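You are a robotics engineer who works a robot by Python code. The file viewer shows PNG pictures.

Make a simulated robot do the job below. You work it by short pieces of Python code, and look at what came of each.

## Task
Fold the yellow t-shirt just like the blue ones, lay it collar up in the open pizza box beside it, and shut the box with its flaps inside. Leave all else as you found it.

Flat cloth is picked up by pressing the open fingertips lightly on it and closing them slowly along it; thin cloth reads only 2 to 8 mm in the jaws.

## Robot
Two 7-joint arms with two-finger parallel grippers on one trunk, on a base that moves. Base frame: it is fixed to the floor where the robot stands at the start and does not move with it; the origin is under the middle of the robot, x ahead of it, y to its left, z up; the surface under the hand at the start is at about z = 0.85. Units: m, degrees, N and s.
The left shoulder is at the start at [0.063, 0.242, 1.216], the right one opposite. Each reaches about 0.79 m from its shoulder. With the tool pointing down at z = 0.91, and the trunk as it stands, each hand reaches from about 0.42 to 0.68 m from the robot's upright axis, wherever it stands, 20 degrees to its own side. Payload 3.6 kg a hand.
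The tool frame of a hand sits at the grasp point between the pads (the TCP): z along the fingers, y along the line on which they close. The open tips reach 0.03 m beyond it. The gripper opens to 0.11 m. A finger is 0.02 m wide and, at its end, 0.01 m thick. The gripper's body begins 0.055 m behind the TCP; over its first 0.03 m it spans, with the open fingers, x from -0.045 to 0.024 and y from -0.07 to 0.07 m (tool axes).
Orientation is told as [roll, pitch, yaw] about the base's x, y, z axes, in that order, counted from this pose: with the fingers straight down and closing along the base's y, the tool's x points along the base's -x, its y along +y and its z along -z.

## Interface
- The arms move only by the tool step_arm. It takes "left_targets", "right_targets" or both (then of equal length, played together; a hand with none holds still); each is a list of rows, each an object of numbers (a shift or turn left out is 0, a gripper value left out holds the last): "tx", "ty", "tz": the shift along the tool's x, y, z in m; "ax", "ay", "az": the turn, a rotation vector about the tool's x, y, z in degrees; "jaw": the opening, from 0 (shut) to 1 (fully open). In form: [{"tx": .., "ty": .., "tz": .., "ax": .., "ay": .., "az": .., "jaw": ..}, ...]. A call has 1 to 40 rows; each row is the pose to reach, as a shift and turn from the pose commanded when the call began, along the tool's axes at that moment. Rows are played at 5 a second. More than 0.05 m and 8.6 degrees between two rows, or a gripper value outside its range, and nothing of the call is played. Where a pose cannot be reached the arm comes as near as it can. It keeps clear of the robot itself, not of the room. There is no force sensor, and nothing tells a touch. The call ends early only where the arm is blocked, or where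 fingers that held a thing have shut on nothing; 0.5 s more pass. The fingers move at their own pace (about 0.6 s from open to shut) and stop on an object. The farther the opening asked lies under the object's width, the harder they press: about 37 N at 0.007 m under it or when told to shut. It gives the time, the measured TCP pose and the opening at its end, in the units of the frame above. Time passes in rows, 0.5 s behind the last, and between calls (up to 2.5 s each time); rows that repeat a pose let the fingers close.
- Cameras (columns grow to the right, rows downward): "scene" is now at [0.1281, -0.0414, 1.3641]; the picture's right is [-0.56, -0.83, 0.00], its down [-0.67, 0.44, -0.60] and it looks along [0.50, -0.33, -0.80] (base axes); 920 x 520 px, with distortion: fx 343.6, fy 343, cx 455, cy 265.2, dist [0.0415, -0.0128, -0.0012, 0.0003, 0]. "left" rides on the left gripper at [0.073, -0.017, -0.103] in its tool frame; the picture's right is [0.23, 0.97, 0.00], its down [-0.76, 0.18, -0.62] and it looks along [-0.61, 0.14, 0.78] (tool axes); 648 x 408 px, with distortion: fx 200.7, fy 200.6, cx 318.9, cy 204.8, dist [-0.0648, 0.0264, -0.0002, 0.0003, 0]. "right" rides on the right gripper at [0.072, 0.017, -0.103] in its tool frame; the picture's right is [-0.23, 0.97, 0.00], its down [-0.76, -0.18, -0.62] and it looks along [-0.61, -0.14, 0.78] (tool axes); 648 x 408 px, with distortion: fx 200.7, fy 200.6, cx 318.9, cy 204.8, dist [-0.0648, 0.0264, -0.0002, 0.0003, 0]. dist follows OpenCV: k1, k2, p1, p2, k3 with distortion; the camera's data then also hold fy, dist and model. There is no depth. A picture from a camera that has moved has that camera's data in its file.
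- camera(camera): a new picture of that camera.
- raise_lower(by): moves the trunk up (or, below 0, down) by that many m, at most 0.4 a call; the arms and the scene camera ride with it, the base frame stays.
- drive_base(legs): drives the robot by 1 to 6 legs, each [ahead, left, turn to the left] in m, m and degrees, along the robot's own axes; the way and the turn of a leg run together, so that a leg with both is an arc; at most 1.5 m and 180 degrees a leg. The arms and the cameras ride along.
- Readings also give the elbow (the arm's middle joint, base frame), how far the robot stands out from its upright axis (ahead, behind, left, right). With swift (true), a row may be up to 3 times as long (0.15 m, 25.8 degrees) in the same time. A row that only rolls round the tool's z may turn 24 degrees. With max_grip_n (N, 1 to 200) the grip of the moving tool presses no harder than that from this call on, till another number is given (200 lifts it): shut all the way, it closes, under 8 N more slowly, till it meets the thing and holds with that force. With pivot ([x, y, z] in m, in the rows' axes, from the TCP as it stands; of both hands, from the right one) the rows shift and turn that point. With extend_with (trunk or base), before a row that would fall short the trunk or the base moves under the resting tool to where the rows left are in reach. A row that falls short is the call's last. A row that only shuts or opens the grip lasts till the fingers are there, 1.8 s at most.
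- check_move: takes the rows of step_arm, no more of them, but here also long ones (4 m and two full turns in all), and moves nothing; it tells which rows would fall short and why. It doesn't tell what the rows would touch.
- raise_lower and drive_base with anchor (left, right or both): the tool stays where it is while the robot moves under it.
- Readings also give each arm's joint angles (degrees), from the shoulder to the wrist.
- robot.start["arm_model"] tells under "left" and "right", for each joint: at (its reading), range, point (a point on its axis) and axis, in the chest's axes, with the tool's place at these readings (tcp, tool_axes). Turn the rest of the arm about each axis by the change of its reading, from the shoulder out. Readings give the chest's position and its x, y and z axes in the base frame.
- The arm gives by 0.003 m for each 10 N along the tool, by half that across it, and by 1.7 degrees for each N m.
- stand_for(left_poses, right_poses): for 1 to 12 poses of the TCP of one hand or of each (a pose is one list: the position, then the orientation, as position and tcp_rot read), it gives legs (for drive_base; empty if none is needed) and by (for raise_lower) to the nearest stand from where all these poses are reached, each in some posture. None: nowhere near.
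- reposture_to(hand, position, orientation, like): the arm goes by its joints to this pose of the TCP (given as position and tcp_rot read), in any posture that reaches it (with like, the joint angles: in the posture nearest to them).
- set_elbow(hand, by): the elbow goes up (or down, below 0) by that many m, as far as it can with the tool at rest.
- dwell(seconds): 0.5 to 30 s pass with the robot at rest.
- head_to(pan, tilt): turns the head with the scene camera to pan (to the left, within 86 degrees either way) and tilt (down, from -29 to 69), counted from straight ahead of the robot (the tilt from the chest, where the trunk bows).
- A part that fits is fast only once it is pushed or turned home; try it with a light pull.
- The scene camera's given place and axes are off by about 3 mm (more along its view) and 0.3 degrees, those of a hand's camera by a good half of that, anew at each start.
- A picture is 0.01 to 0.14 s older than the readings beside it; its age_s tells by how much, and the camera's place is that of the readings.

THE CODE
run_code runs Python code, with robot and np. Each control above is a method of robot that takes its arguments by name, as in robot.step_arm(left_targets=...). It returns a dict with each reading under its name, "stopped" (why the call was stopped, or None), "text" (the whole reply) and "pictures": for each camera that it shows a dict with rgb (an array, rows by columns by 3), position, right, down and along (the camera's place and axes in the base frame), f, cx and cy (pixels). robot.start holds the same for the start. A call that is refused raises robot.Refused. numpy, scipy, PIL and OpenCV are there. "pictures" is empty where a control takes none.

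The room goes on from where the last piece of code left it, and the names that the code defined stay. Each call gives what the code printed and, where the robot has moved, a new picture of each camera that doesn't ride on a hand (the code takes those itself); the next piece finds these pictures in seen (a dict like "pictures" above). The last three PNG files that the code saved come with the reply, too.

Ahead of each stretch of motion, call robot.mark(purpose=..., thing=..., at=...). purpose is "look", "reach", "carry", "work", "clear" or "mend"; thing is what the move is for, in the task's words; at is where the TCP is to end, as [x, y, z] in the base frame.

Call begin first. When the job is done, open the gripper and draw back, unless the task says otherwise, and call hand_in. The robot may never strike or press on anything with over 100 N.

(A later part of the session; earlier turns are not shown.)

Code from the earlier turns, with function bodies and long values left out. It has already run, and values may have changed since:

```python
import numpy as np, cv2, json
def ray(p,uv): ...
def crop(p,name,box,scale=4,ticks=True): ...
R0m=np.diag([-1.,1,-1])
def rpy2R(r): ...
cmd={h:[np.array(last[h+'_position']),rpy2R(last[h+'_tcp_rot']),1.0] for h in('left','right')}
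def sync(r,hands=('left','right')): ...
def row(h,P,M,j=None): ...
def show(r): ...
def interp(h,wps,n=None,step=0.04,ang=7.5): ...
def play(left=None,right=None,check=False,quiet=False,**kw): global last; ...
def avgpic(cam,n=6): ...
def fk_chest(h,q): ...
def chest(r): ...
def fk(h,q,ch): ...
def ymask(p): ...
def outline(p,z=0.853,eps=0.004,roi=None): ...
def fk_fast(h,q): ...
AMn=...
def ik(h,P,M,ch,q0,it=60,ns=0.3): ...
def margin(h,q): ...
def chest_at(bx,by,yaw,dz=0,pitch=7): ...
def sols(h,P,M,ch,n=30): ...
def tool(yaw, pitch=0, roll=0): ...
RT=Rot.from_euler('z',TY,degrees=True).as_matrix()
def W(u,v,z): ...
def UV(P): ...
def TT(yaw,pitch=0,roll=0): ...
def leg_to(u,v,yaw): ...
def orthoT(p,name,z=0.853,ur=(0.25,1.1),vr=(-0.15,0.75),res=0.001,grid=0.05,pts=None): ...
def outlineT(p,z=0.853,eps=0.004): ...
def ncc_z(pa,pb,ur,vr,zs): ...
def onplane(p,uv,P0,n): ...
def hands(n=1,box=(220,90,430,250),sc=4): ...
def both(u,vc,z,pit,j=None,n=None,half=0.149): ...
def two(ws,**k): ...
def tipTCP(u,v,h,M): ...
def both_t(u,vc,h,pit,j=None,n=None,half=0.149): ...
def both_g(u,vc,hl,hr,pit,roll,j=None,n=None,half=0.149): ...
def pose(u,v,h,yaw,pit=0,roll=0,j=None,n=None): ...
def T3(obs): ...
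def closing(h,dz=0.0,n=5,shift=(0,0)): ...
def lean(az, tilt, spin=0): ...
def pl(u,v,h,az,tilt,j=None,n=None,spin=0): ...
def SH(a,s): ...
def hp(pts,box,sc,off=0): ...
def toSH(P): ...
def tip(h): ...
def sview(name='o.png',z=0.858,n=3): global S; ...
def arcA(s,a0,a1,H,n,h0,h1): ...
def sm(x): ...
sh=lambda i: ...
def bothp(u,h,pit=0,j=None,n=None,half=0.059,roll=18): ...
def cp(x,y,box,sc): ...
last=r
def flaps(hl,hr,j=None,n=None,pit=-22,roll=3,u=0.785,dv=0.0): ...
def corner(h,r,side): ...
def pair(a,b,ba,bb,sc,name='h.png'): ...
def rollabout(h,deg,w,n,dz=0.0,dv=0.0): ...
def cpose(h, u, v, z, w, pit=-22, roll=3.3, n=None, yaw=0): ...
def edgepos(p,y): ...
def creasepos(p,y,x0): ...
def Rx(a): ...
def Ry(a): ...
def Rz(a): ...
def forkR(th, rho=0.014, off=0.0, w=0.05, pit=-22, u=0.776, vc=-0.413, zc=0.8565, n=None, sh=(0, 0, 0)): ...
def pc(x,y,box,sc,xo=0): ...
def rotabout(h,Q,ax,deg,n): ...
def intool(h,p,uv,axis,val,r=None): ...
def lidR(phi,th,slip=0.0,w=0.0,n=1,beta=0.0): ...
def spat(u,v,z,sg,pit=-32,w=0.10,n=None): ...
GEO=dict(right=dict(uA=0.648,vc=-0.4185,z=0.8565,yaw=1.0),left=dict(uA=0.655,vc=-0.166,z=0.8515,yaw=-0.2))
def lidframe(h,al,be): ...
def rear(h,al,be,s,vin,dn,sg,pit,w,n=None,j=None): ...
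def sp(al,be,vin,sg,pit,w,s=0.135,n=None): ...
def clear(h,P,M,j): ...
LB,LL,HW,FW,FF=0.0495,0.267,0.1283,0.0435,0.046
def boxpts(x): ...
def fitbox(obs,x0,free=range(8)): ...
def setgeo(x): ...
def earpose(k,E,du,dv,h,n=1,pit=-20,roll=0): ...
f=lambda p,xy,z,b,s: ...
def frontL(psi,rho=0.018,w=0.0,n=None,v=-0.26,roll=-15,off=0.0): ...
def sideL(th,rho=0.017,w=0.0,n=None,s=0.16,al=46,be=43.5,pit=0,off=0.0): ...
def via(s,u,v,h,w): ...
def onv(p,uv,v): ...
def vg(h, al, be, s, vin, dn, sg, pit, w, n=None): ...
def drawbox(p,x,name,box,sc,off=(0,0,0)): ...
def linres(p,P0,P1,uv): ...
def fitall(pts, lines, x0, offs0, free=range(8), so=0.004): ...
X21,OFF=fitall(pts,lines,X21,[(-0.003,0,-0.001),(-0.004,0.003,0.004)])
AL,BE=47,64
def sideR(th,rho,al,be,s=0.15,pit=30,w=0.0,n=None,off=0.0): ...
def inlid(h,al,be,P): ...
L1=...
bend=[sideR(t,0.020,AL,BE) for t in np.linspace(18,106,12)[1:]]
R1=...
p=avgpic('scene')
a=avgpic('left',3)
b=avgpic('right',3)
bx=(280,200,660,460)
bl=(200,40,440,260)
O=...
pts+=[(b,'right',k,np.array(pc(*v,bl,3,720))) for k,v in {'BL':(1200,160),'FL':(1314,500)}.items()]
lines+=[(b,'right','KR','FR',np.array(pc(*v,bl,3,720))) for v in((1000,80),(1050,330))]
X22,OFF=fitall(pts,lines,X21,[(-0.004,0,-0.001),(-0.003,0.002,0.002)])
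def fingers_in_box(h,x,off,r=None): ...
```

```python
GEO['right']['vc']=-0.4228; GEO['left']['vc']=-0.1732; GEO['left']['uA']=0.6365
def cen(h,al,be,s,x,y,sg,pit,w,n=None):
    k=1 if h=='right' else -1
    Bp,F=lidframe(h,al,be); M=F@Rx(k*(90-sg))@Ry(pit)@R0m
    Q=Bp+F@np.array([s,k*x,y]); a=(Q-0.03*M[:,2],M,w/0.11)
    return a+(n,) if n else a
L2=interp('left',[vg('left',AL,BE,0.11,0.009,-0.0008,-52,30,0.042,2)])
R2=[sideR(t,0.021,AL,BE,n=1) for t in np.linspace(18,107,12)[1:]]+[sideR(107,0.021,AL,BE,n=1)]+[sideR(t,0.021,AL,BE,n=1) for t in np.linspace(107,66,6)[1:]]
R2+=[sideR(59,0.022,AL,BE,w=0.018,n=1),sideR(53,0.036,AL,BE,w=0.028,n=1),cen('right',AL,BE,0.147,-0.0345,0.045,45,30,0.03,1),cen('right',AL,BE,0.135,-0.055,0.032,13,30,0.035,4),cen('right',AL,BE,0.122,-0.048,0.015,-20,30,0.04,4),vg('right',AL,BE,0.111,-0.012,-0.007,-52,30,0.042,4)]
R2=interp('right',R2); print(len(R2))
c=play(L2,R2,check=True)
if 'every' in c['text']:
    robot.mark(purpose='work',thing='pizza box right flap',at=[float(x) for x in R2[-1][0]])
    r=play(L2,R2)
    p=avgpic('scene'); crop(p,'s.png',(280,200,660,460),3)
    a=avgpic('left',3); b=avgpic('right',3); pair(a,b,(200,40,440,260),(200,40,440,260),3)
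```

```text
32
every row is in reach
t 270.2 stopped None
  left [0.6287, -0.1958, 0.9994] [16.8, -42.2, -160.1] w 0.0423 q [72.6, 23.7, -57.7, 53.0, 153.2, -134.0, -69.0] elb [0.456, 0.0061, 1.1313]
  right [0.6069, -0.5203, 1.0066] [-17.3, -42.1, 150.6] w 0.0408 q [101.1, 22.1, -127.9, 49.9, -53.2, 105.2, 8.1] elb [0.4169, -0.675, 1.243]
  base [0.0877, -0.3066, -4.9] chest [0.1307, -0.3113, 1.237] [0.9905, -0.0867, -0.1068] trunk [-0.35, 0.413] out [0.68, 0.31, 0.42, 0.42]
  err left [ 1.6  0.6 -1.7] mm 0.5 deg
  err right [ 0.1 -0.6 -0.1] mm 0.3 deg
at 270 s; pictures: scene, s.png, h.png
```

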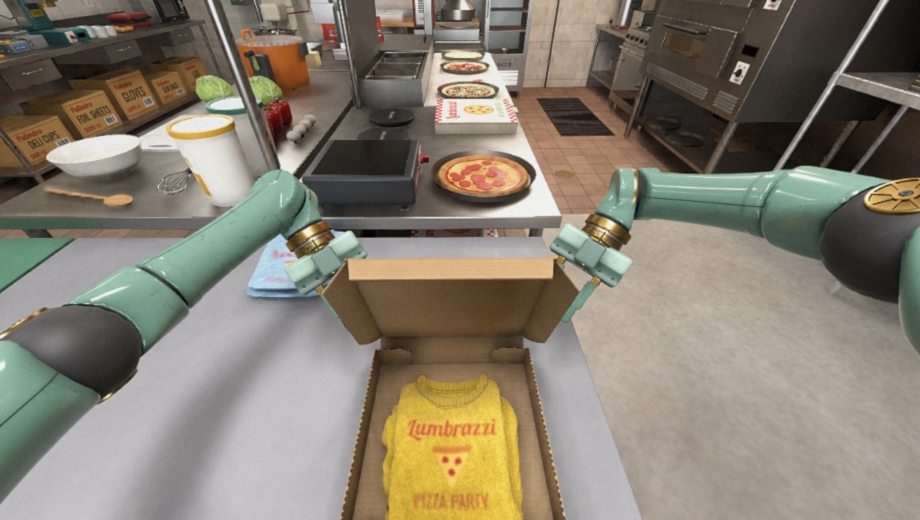

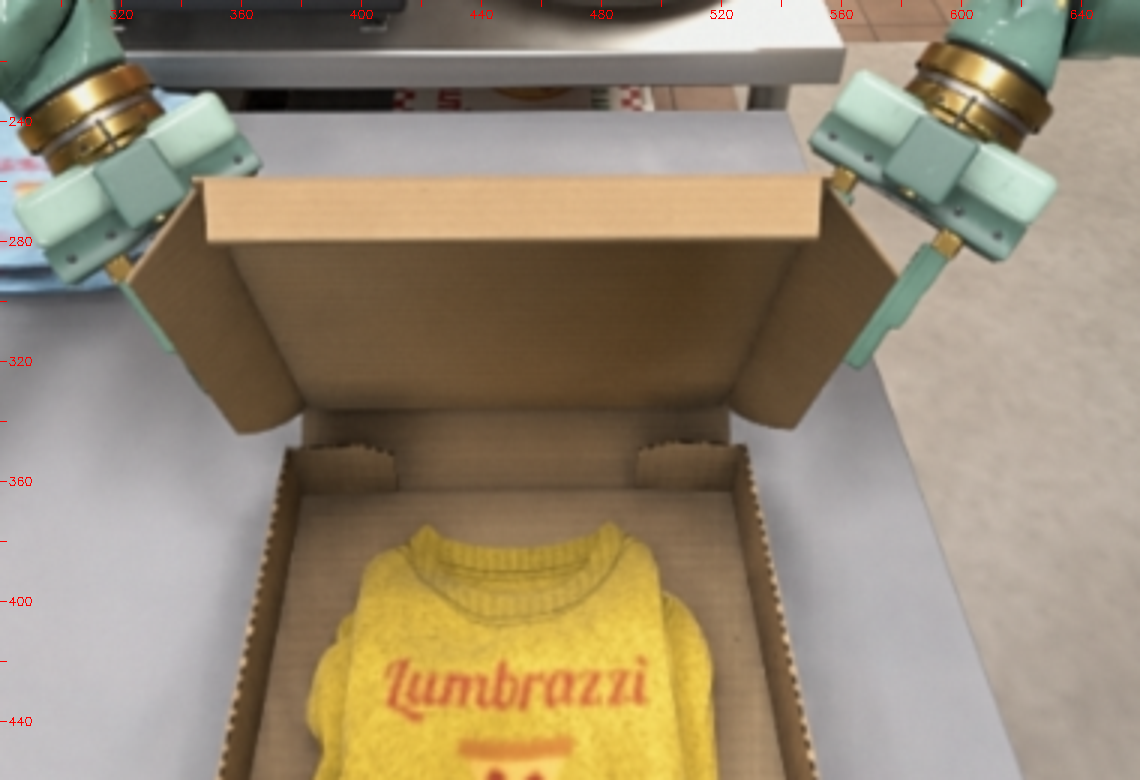

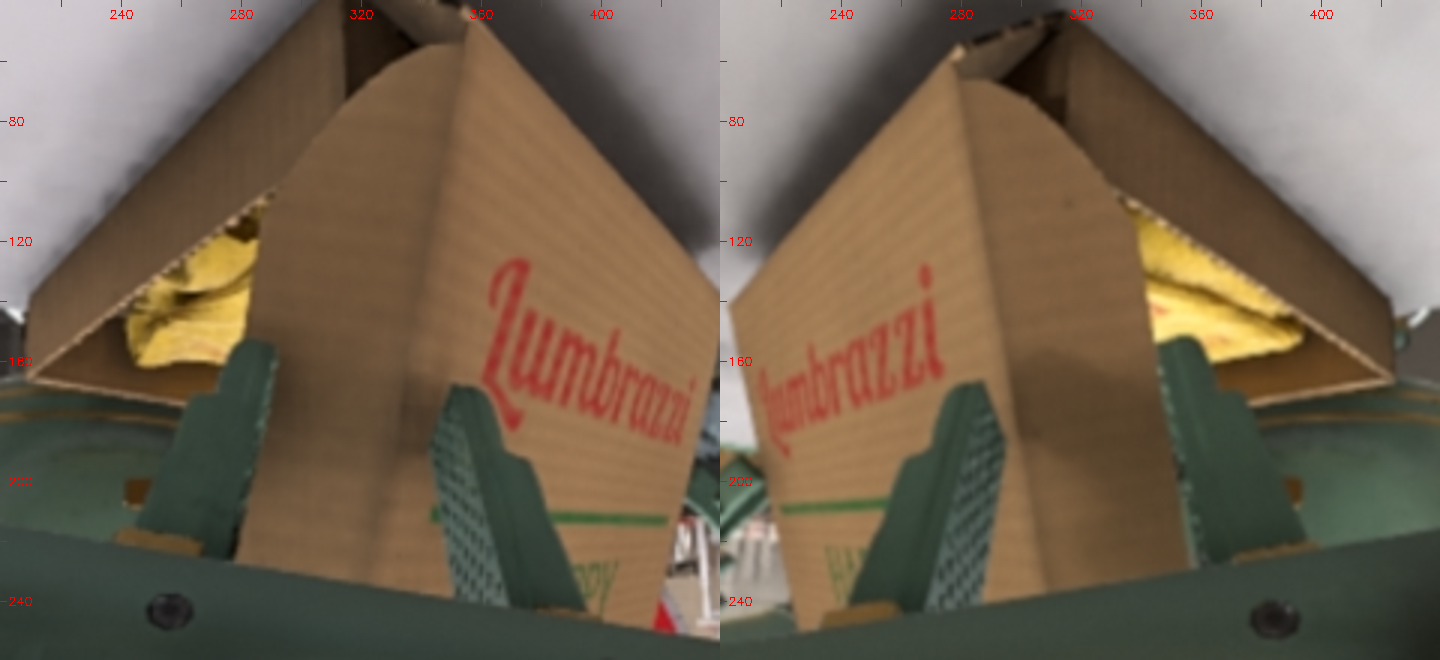

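```python
O={'CL':(192,180),'CR':(835,177),'EL':(208,242),'ER':(818,237),'FL':(128,284),'FR':(899,276),'KL':(239,434),'KR':(795,429),'BL':(303,410),'BR':(729,407),'WL':(288,450),'WR':(747,446)}
pts=[(p,'scene',k,np.array(pc(*v,bx,3))) for k,v in O.items()]
pts+=[(a,'left',k,np.array(pc(*v,bl,3))) for k,v in {'BL':(466,12),'TL':(26,379),'tL':(29,298)}.items()]
pts+=[(b,'right',k,np.array(pc(*v,bl,3,720))) for k,v in {'BR':(957,47),'AR':(1078,20),'TR':(1392,381),'tR':(1390,298),'BL':(728,305)}.items()]
lines=[(a,'left','KL','FL',np.array(pc(*v,bl,3))) for v in((255,260),(247,330))]+[(a,'left','NL','cL',np.array(pc(*v,bl,3))) for v in((449,120),(415,320),(372,550))]
lines+=[(b,'right','KR','FR',np.array(pc(*v,bl,3,720))) for v in((1140,250),(1150,325))]+[(b,'right','NR','cR',np.array(pc(*v,bl,3,720))) for v in((968,130),(1000,330),(1040,580))]
X23,OFF=fitall(pts,lines,X22,[(-0.005,-0.001,-0.001),(-0.002,0.002,0.002)])
drawbox(a,X23,'h.png',bl,4,OFF[0]); drawbox(b,X23,'g.png',bl,4,OFF[1])
fingers_in_box('left',X23,OFF[0]); fingers_in_box('right',X23,OFF[1])
```

```text
uA 0.6321 v0 -0.3000 yaw 0.1 alpha 44.3 beta 63.9 (phi 108.3) L 52.3 R 53.1 front 63.2 tilt 0.0 rms 1.24 offs mm [-4.  -0.6 -0.  -6.9  0.6  0.7]
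left rear [([0.106, 0.0093, -0.0038], 'r 0.0100 ang -158.0'), ([0.089, 0.0032, -0.0124], 'r 0.0128 ang -104.4')]
left front [([0.1049, -0.0243, 0.022], 'r 0.0328 ang 42.2'), ([0.0879, -0.0304, 0.0134], 'r 0.0332 ang 23.8')]
right rear [([0.1101, -0.0082, -0.0116], 'r 0.0142 ang -54.8'), ([0.0932, -0.0145, -0.0202], 'r 0.0249 ang -54.4')]
right front [([0.1091, -0.0401, 0.0138], 'r 0.0424 ang 19.0'), ([0.0921, -0.0463, 0.0053], 'r 0.0466 ang 6.5')]
at 270 s; pictures: h.png, g.png
```

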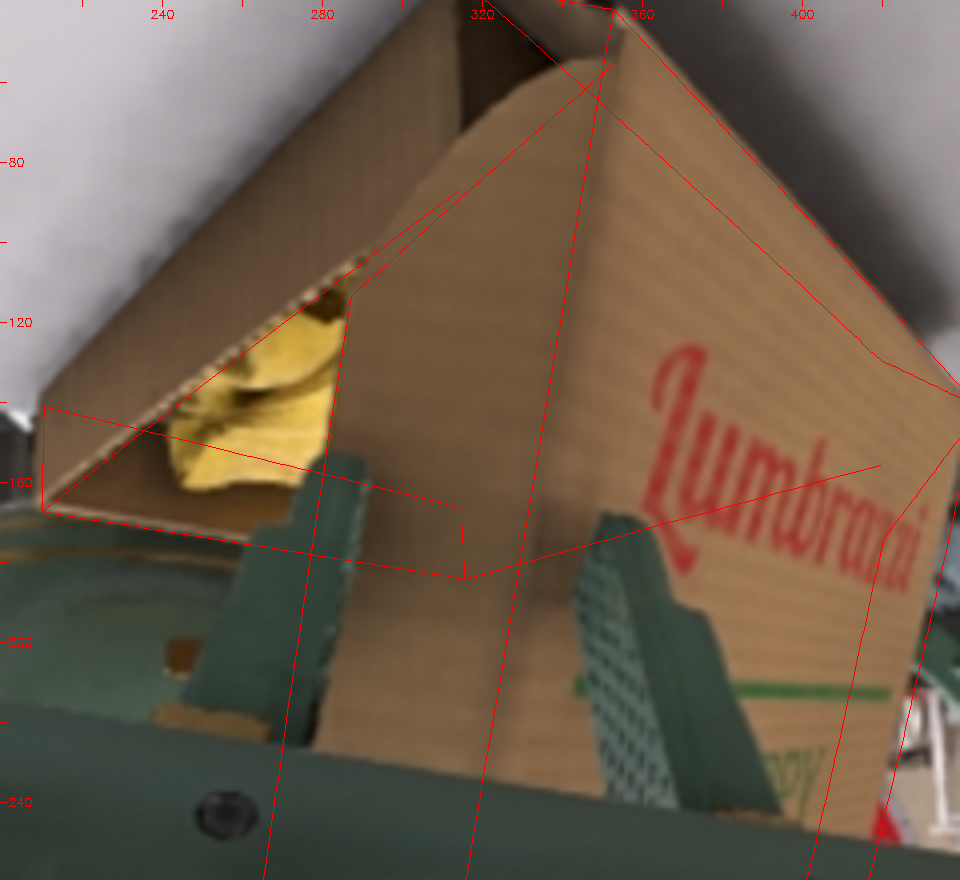

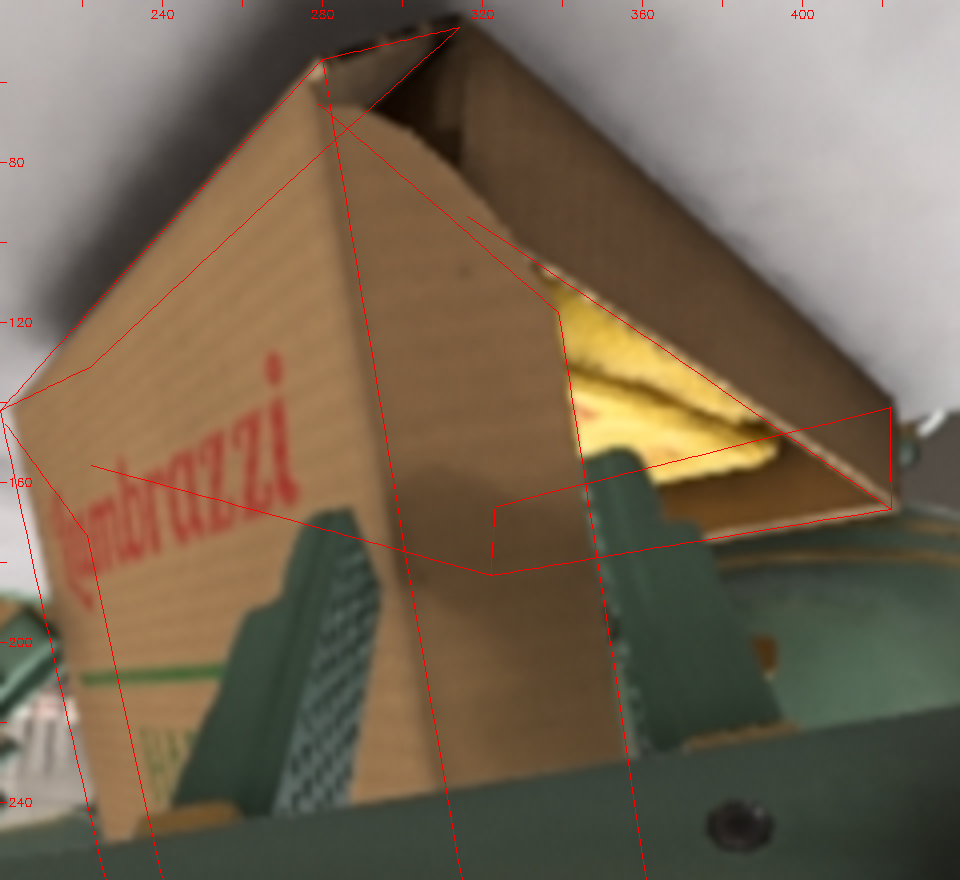

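```python
def flap_outline(pic,x,off,side,pp,box,sc):
    k=1 if side=='R' else -1; Bx=RT@Rz(x[2]); Bp=W(x[0],x[1],0.853)+RT@np.array(off)+Bx@[0,-k*HW,0]+Bx@Ry(-x[3])@[LB,0,0]; F=Bx@Ry(-x[3]-x[4])
    t=np.radians(x[6] if side=='R' else x[5]); e=F@[0,-k*np.cos(t),np.sin(t)]; nn=np.cross(F[:,0],e); out=[]
    for q in pp:
        d=ray(pic,np.array([pc(*q,box,sc)]))[0]; X=pic['position']+d*((Bp-pic['position'])@nn)/(d@nn); out.append([(X-Bp)@F[:,0],(X-Bp)@e])
    return np.array(out).round(4)
oL=flap_outline(a,X23,OFF[0],'L',[(610,58),(575,60),(530,80),(490,108),(460,135),(420,185),(385,235),(355,285),(345,310)],bl,4)
oR=flap_outline(b,X23,OFF[1],'R',[(335,105),(365,110),(410,132),(460,175),(500,220),(545,280),(560,315)],bl,4)
print(oL); print(oR)
def earin(al,ph,E=(-0.006,0.048)):
    B=LB*np.array([np.cos(np.radians(al)),np.sin(np.radians(al))]); d=np.array(E)-B; c,s=np.cos(np.radians(ph)),np.sin(np.radians(ph))
    return np.array([d@[c,s],d@[-s,c]]).round(4)
for al,ph in((44,108),(44,104),(42,100),(40,97),(55,110),(70,115),(80,125),(85,135),(90,140)): print(al,ph,earin(al,ph))
a6=avgpic('left',6); b6=avgpic('right',6)
for q in (a6,b6): q['rgb']=np.clip((q['rgb']/255.)**0.6*255,0,255).astype(np.uint8)
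pair(a6,b6,(270,0,390,130),(250,10,370,140),6)
```

```text
[[0.0067 0.0014]
 [0.0077 0.0078]
 [0.0121 0.0156]
 [0.0179 0.0223]
 [0.0235 0.0271]
 [0.0336 0.0333]
 [0.0437 0.0386]
 [0.0538 0.043 ]
 [0.0588 0.0442]]
[[0.0077 0.0034]
 [0.0093 0.0094]
 [0.0148 0.018 ]
 [0.0248 0.0271]
 [0.0351 0.0341]
 [0.0489 0.0418]
 [0.0567 0.0438]]
44 108 [0.0258 0.0354]
44 104 [0.0233 0.0371]
42 100 [0.0221 0.0396]
40 97 [0.0214 0.0416]
55 110 [0.0188 0.0298]
70 115 [0.011  0.0202]
80 125 [0.0078 0.0124]
85 135 [0.0064 0.0082]
90 140 [0.0036 0.005 ]
at 270 s; pictures: h.png
```

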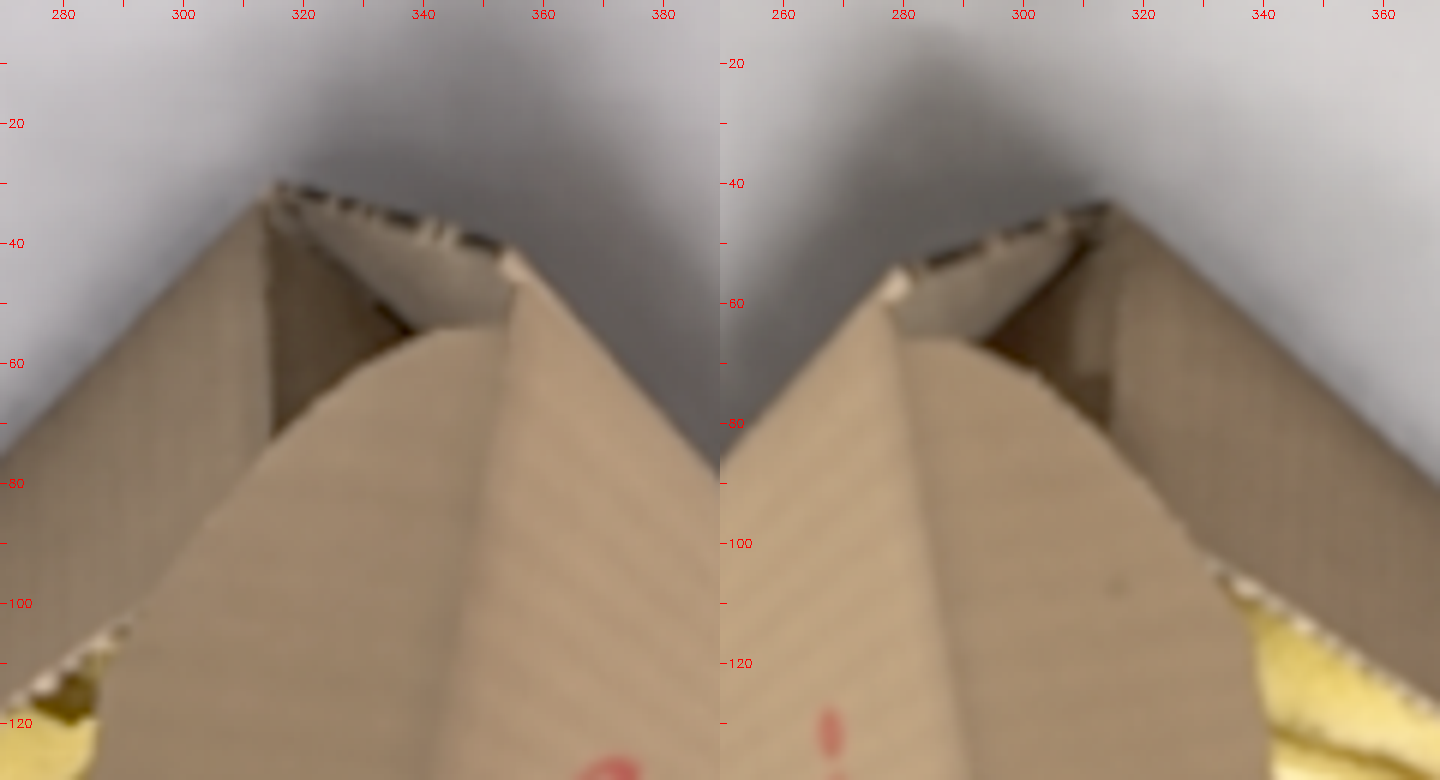

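```python
AL,BE=44.3,63.9
GEO['left']=dict(uA=0.6321-0.004-0.0015+0.0024-0.0004,vc=-0.300+HW-0.0006-0.0007+0.002,z=0.853+0.0017+0.0004,yaw=0.1)
GEO['right']=dict(uA=0.6321-0.0069+0.0024-0.0004,vc=-0.300-HW+0.0006+0.0006-0.002,z=0.853+0.0007+0.0004,yaw=0.1)
def nut(h,th,r,vin,s=0.107,pit=30,al=None,be=None,n=1,dw=0.0,yr=-0.0013):
    t=np.radians(th); xf=-r*np.cos(t)-0.0013*np.sin(t); yf=r*np.sin(t)-0.0013*np.cos(t)
    sg=-np.degrees(np.arctan2(vin-xf,yf-yr)); w=np.hypot(vin-xf,yf-yr)
    P,M,j=vg(h,AL if al is None else al,BE if be is None else be,s,vin,yr,sg,pit,w)
    return (P,M,max(0,(w+dw)/0.11),n)
for h in('left','right'):
    P,M,j=cmd[h]; k=1 if h=='right' else -1
    print(h,inlid(h,AL,BE,P+M@[-0.01,-k*j*0.055,0.03]),inlid(h,AL,BE,P+M@[-0.01,k*j*0.055,0.03]))
ph1=[(58,0.033,0.0145),(67,0.033,0.019),(77,0.033,0.0235),(87,0.033,0.028),(97,0.0325,0.031)]
ph2=[(110,0.032,0.0315),(123,0.0315,0.0315),(136,0.031,0.0315),(149,0.031,0.0315),(161,0.031,0.0315),(172,0.031,0.0315)]
L3=[tuple(cmd['left'])]*2+interp('left',[nut('left',*q) for q in ph1])
R3=interp('right',[vg('right',AL,BE,0.108,0.003,-0.005,-52,30,0.042,1),nut('right',48,0.033,0.011)]+[nut('right',*q) for q in ph1])
L4=[nut('left',*q)[:3] for q in ph2]; R4=[nut('right',*q)[:3] for q in ph2]
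c=play(L3+L4,R3+R4,check=True)
for h,T in(('left',L3+L4),('right',R3+R4)):
    q=np.array(last[h+'_joint angles'],float); print(h,AMn[h]['rng'].tolist())
    for w in T:
        q,e,ea,_=ik(h,w[0],w[1],chest(last),q,ns=0.02); print(q.round(0),round(e*1000,1),round(ea,1),round(w[2]*110,1))
```

```text
left [ 0.1061  0.0112 -0.0006] [ 0.1048 -0.0221  0.0249]
right [ 0.1103 -0.0057 -0.0094] [ 0.1091 -0.0386  0.0167]
every row is in reach
left [[-66.0, 170.0], [-23.0, 147.0], [-147.0, 147.0], [2.0, 144.0], [-164.0, 164.0], [-164.0, 164.0], [-172.0, 172.0]]
[  73.   24.  -59.   54.  153. -133.  -70.] 0.0 0.0 42.0
[  73.   25.  -59.   54.  153. -132.  -70.] 0.0 0.0 42.0
[  72.   25.  -59.   54.  155. -131.  -68.] 0.0 0.0 43.7
[  70.   26.  -57.   57.  153. -128.  -67.] 0.0 0.0 45.5
[  68.   27.  -55.   60.  150. -125.  -66.] 0.0 0.0 46.2
[  67.   27.  -53.   62.  148. -123.  -65.] 0.0 0.0 46.2
[  65.   27.  -51.   64.  146. -121.  -64.] 0.0 0.0 44.0
[  61.   29.  -47.   69.  142. -115.  -63.] 0.0 0.0 38.6
[  57.   31.  -43.   74.  138. -109.  -61.] 0.0 0.0 32.3
[  54.   32.  -40.   78.  134. -104.  -60.] 0.0 0.0 25.8
[ 49.  32. -36.  82. 130. -98. -58.] 0.0 0.0 19.2
[ 46.  33. -33.  86. 126. -93. -56.] 0.0 0.0 12.9
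[ 43.  33. -31.  88. 123. -90. -55.] 0.0 0.0 7.0
right [[-66.0, 170.0], [-23.0, 147.0], [-147.0, 147.0], [2.0, 144.0], [-164.0, 164.0], [-164.0, 164.0], [-172.0, 172.0]]
[  96.   22. -118.   47.  -64.  111.    9.] 0.0 0.0 42.0
[  94.   21. -112.   46.  -71.  113.   10.] 0.0 0.0 42.2
[  92.   25. -105.   52.  -72.  108.   18.] 0.0 0.0 43.7
[  90.   28. -101.   55.  -73.  105.   23.] 0.0 0.0 45.5
[ 88.  29. -97.  58. -74. 103.  27.] 0.0 0.0 46.2
[ 86.  30. -94.  60. -74. 100.  31.] 0.0 0.0 46.2
[ 85.  32. -92.  62. -75.  98.  34.] 0.0 0.0 44.0
[ 82.  35. -88.  68. -73.  91.  42.] 0.0 0.0 38.6
[ 79.  38. -84.  72. -72.  85.  49.] 0.0 0.0 32.3
[ 76.  41. -82.  77. -71.  78.  55.] 0.0 0.0 25.8
[ 73.  43. -79.  81. -70.  71.  62.] 0.0 0.0 19.2
[ 71.  45. -77.  85. -70.  65.  67.] 0.0 0.0 12.9
[ 69.  46. -75.  87. -69.  60.  71.] 0.0 0.0 7.0
at 270 s; pictures: scene
```

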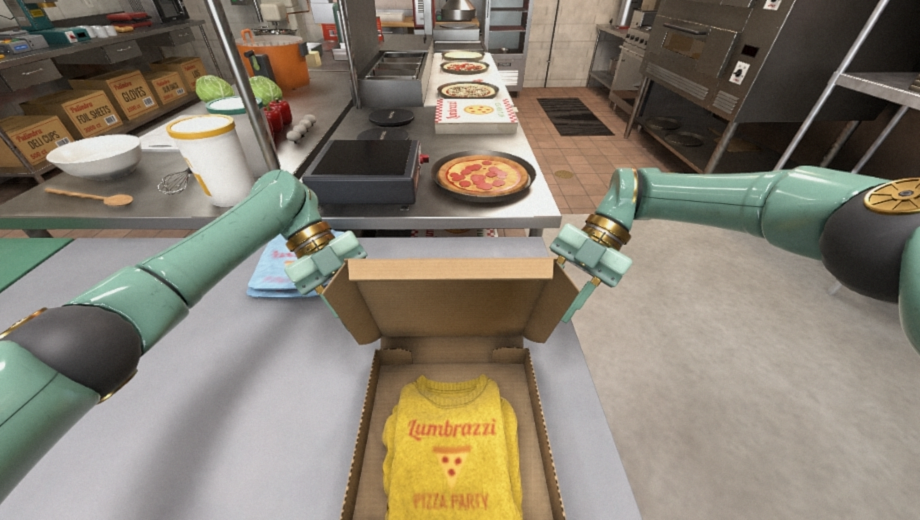

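```python
robot.mark(purpose='work',thing='pizza box side flaps',at=[float(x) for x in R3[-1][0]])
r=play(L3,R3)
p=avgpic('scene'); crop(p,'s.png',(280,200,660,460),3)
a=avgpic('left',3); b=avgpic('right',3); pair(a,b,(200,20,440,260),(200,20,440,260),3)
```

```text
t 272.2 stopped None
  left [0.6196, -0.2124, 0.9978] [19.7, -46.8, -150.4] w 0.0453 q [66.4, 27.8, -53.0, 62.9, 147.9, -120.0, -65.1] elb [0.4379, 0.03, 1.1078]
  right [0.5954, -0.4842, 0.9984] [-20.5, -46.5, 142.3] w 0.0438 q [97.2, 28.9, -117.1, 62.5, -50.2, 89.4, 27.7] elb [0.402, -0.7059, 1.227]
  base [0.0877, -0.3066, -4.9] chest [0.1306, -0.3112, 1.2367] [0.9905, -0.0867, -0.1069] trunk [-0.35, 0.413] out [0.65, 0.31, 0.44, 0.45]
  err left [ 1.3  0.9 -1.3] mm 0.7 deg
  err right [-0.2 -0.   0.3] mm 0.3 deg
at 272 s; pictures: scene, s.png, h.png
```

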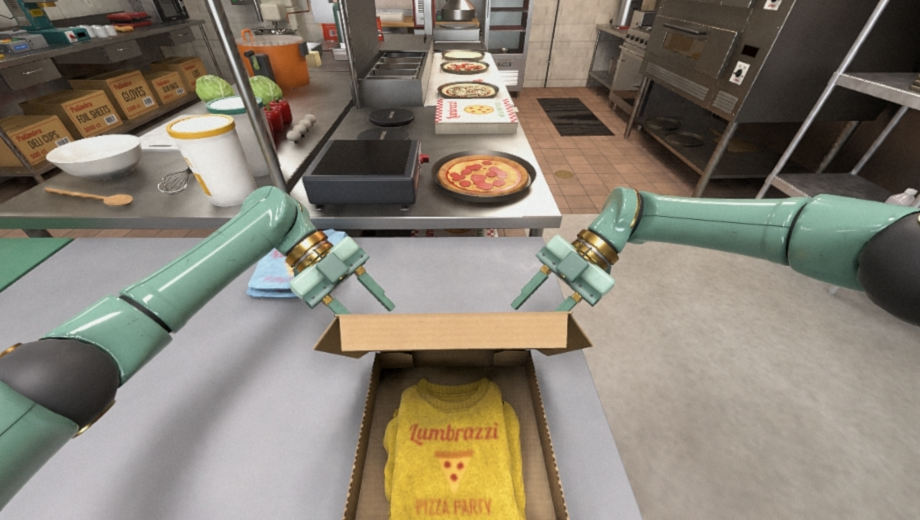

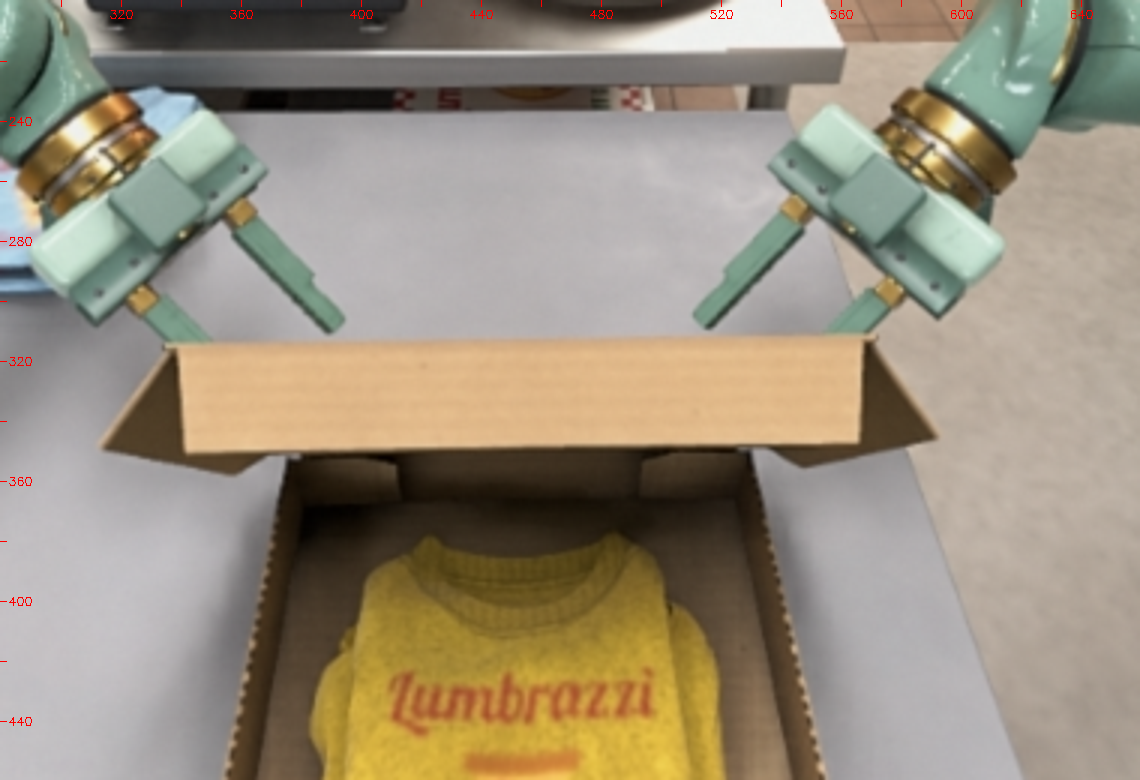

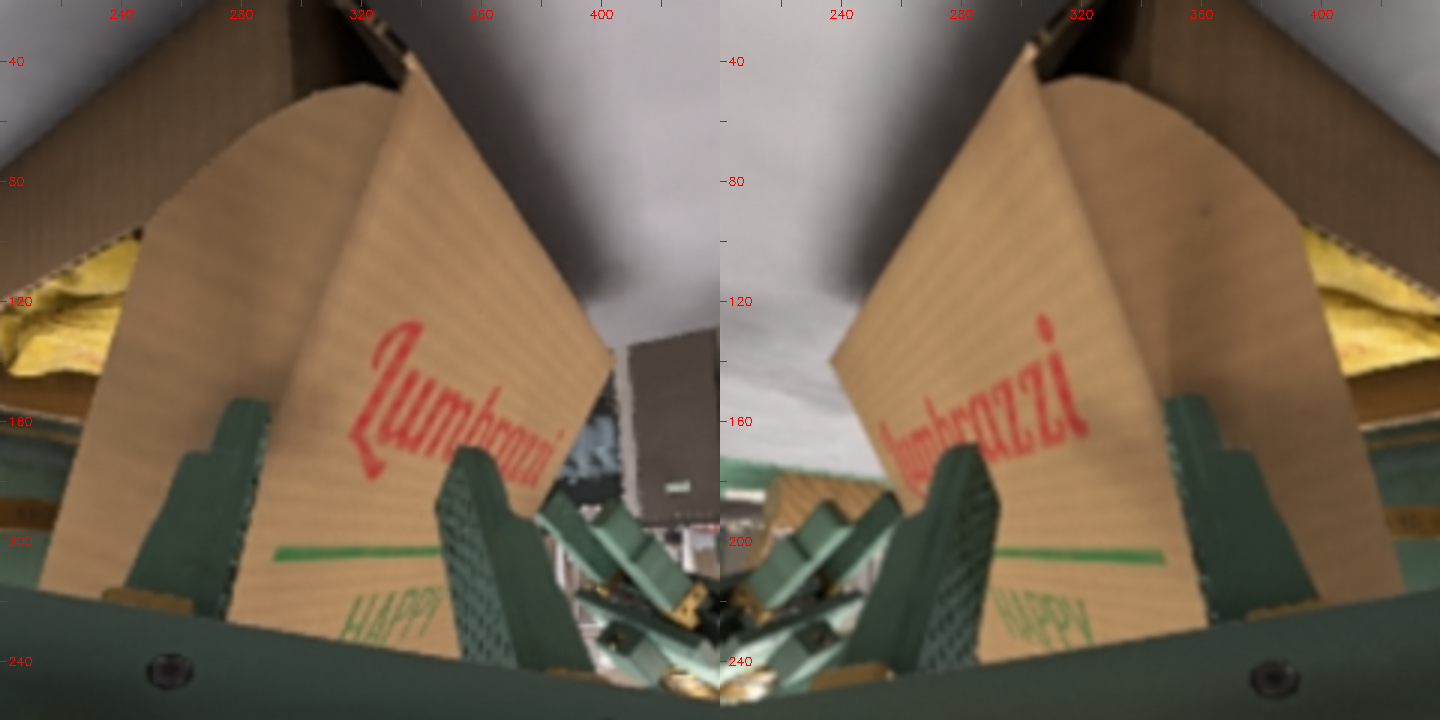

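```python
bl=(200,20,440,260)
O={'CL':(165,347),'CR':(877,337),'EL':(186,452),'ER':(859,442),'FL':(103,447),'FR':(938,437),'KL':(235,474),'KR':(805,466),'WL':(287,458),'WR':(751,452)}
pts=[(p,'scene',k,np.array(pc(*v,bx,3))) for k,v in O.items()]
pts+=[(a,'left',k,np.array(pc(*v,bl,3))) for k,v in {'BL':(412,55),'BR':(614,360)}.items()]
pts+=[(b,'right',k,np.array(pc(*v,bl,3,720))) for k,v in {'BR':(1030,47),'BL':(831,360)}.items()]
lines=[(a,'left','KL','FL',np.array(pc(*v,bl,3))) for v in((135,270),(42,585))]+[(a,'left','NL','cL',np.array(pc(*v,bl,3))) for v in((380,150),(295,370))]
lines+=[(b,'right','KR','FR',np.array(pc(*v,bl,3,720))) for v in((1312,260),(1405,590))]+[(b,'right','NR','cR',np.array(pc(*v,bl,3,720))) for v in((1065,150),(1160,385))]
X24,OFF2=fitall(pts,lines,X23+[0,0,0,5,10,0,0,0,0],OFF)
fingers_in_box('left',X24,OFF2[0]); fingers_in_box('right',X24,OFF2[1])
drawbox(p,X24,'s.png',(280,260,660,520),3)
def hook(h,th,vin,dl=0.009,s=0.107,pit=30,n=1,yr=-0.0013,gap=0.0,al=None,be=None,wmax=0.11):
    t=np.radians(th); E=np.array([-FW*np.cos(t)-0.0013*np.sin(t),FW*np.sin(t)-0.0013*np.cos(t)]); D=np.array([vin,yr])-E
    ang=np.arccos(dl/np.linalg.norm(D))+np.arctan2(D[1],D[0]); w=D@[np.sin(ang),-np.cos(ang)]
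    P,M,j=vg(h,AL if al is None else al,BE if be is None else be,s,vin-gap,yr,-np.degrees(ang),pit,min(w,wmax))
    hook.last=(round(np.degrees(ang),1),round(w,4))
    return (P,M,j,n)
for th,vin in((52,0.0755),(62,0.076),(73,0.075),(85,0.072),(97,0.067),(110,0.061),(123,0.056),(136,0.053),(149,0.0515),(161,0.051),(172,0.051)):
    hook('left',th,vin); print(th,vin,hook.last)
```

```text
uA 0.6283 v0 -0.3012 yaw 0.5 alpha 53.6 beta 68.8 (phi 122.4) L 49.5 R 50.4 front 57.5 tilt 0.0 rms 0.88 offs mm [ -7.3  -2.8  -0.3 -12.    2.8   0.8]
left rear [([0.0915, 0.0259, -0.0395], 'r 0.0472 ang -123.3'), ([0.0731, 0.0183, -0.0413], 'r 0.0452 ang -113.9')]
left front [([0.1002, -0.0034, -0.0061], 'r 0.0070 ang -60.7'), ([0.0818, -0.011, -0.008], 'r 0.0136 ang -35.8')]
right rear [([0.0914, 0.0284, -0.0387], 'r 0.0480 ang -126.2'), ([0.073, 0.0208, -0.0407], 'r 0.0457 ang -117.1')]
right front [([0.0996, 0.0004, -0.0061], 'r 0.0061 ang -94.2'), ([0.0812, -0.0072, -0.008], 'r 0.0107 ang -47.9')]
52 0.0755 (np.float64(66.7), np.float64(0.1086))
62 0.076 (np.float64(63.3), np.float64(0.1047))
73 0.075 (np.float64(59.2), np.float64(0.0982))
85 0.072 (np.float64(54.2), np.float64(0.0886))
97 0.067 (np.float64(48.0), np.float64(0.0767))
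110 0.061 (np.float64(39.9), np.float64(0.0631))
123 0.056 (np.float64(30.8), np.float64(0.0502))
136 0.053 (np.float64(21.7), np.float64(0.0385))
149 0.0515 (np.float64(12.8), np.float64(0.0275))
161 0.051 (np.float64(4.3), np.float64(0.0174))
172 0.051 (np.float64(-6.3), np.float64(0.0077))
at 272 s; pictures: s.png
```

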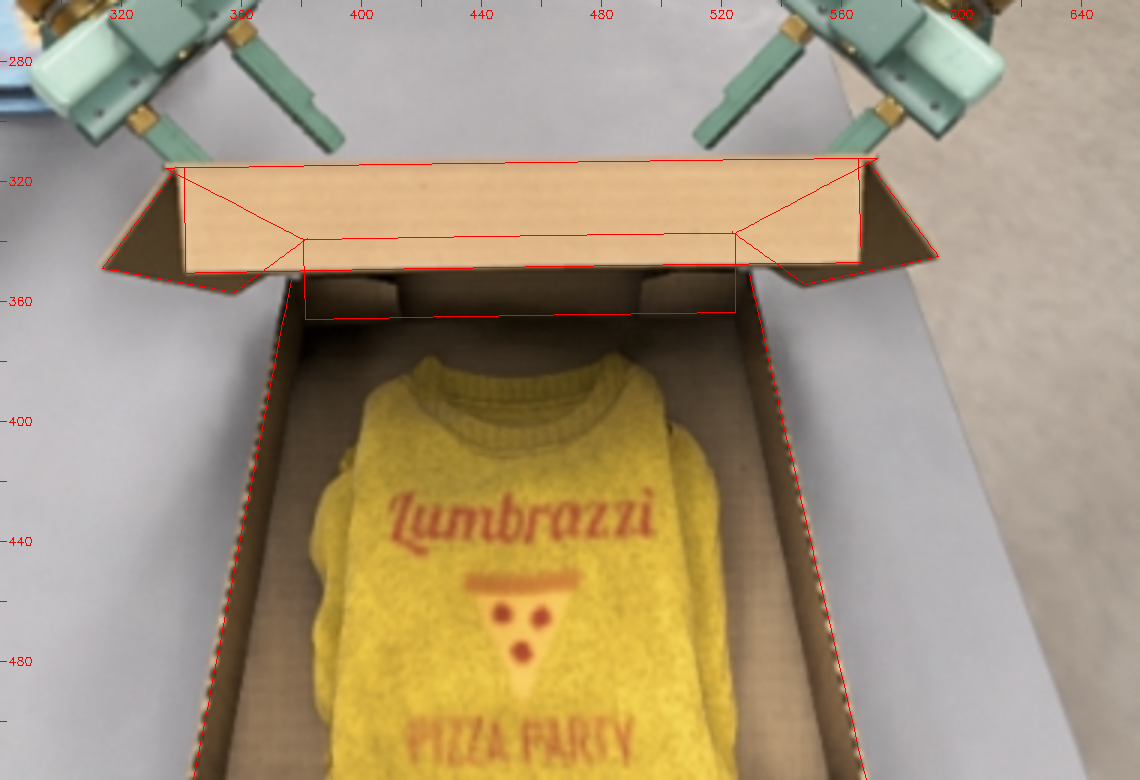

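```python
AL,BE=46,63
for h in GEO:
    GEO[h]['uA']-=0.004; GEO[h]['vc']-=0.001; GEO[h]['yaw']=0.4
L5=interp('left',[hook('left',51,0.0755,gap=0.012,n=4,pit=32)]); R5=interp('right',[hook('right',51,0.0755,gap=0.012,n=4,pit=32)])
sched=[(52,0.0755,32),(62,0.076,32),(73,0.075,31),(85,0.072,30),(96,0.067,29),(106,0.063,27),(116,0.059,25),(126,0.055,23),(136,0.053,21),(146,0.0515,19),(156,0.051,17),(166,0.051,15)]
L6=[hook('left',t,v,pit=q)[:3] for t,v,q in sched]; R6=[hook('right',t,v,pit=q)[:3] for t,v,q in sched]
c=play(L5+L6,R5+R6,check=True)
for h,T in(('left',L5+L6),('right',R5+R6)):
    q=np.array(last[h+'_joint angles'],float)
    for w in T[:6]:
        q,e,ea,_=ik(h,w[0],w[1],chest(last),q,ns=0.02); print(q.round(0),round(e*1000,1),round(ea,1),round(w[2]*110,1),UV(w[0]+w[1]@[0.09,0,-0.103]).round(3))
```

```text
every row is in reach
[  69.   25.  -56.   60.  150. -126.  -66.] 0.0 0.0 60.3 [ 0.733 -0.074  1.007]
[  73.   23.  -60.   56.  153. -131.  -67.] 0.0 0.0 76.5 [ 0.741 -0.088  1.012]
[  76.   20.  -66.   52.  157. -136.  -69.] 0.0 0.0 92.8 [ 0.749 -0.103  1.017]
[  80.   18.  -72.   49.  160. -139.  -71.] 0.0 0.0 109.0 [ 0.754 -0.12   1.022]
[  80.   16.  -72.   49.  159. -138.  -72.] 0.0 0.0 108.6 [ 0.754 -0.131  1.022]
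[  78.   19.  -70.   52.  157. -134.  -71.] 0.0 0.0 104.7 [ 0.748 -0.126  1.02 ]
[  95.   26. -112.   58.  -61.   98.   24.] 0.0 0.0 60.3 [ 0.732 -0.526  1.006]
[  94.   23. -109.   54.  -70.  106.   18.] 0.0 0.0 76.5 [ 0.741 -0.512  1.011]
[  94.   19. -108.   50.  -78.  113.   12.] 0.0 0.0 92.8 [ 0.748 -0.497  1.016]
[  94.   16. -109.   47.  -84.  120.    4.] 0.0 0.0 109.0 [ 0.754 -0.481  1.021]
[  93.   15. -106.   46.  -86.  120.    6.] 0.0 0.0 108.6 [ 0.753 -0.469  1.021]
[  92.   18. -102.   50.  -86.  116.   12.] 0.0 0.0 104.7 [ 0.747 -0.475  1.019]
at 272 s; pictures: scene
```

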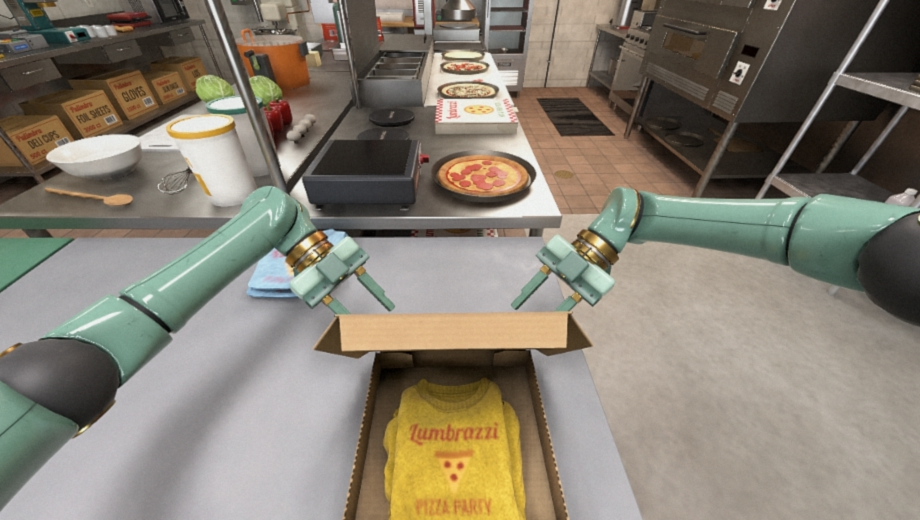

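```python
robot.mark(purpose='mend',thing='pizza box side flaps',at=[float(x) for x in R5[-1][0]])
r=play(L5,R5)
p=avgpic('scene'); crop(p,'s.png',(280,200,660,460),3)
a=avgpic('left',3); b=avgpic('right',3); pair(a,b,(200,20,440,260),(200,20,440,260),3)
```

```text
t 273.6 stopped None
  left [0.6158, -0.2222, 1.0009] [9.4, -40.7, -168.2] w 0.1092 q [77.8, 16.3, -65.8, 47.5, 159.8, -145.4, -66.8] elb [0.4701, -0.036, 1.1499]
  right [0.593, -0.477, 1.0018] [-9.6, -39.8, 160.1] w 0.1086 q [100.4, 13.1, -125.8, 47.6, -65.7, 113.2, 3.0] elb [0.433, -0.6281, 1.2409]
  base [0.0877, -0.3066, -4.9] chest [0.1306, -0.3115, 1.2366] [0.9905, -0.0866, -0.107] trunk [-0.35, 0.413] out [0.68, 0.31, 0.38, 0.37]
  err left [ 1.4 -0.  -1.1] mm 0.7 deg
  err right [ 0.  -0.3  0.8] mm 0.3 deg
at 274 s; pictures: scene, s.png, h.png
```

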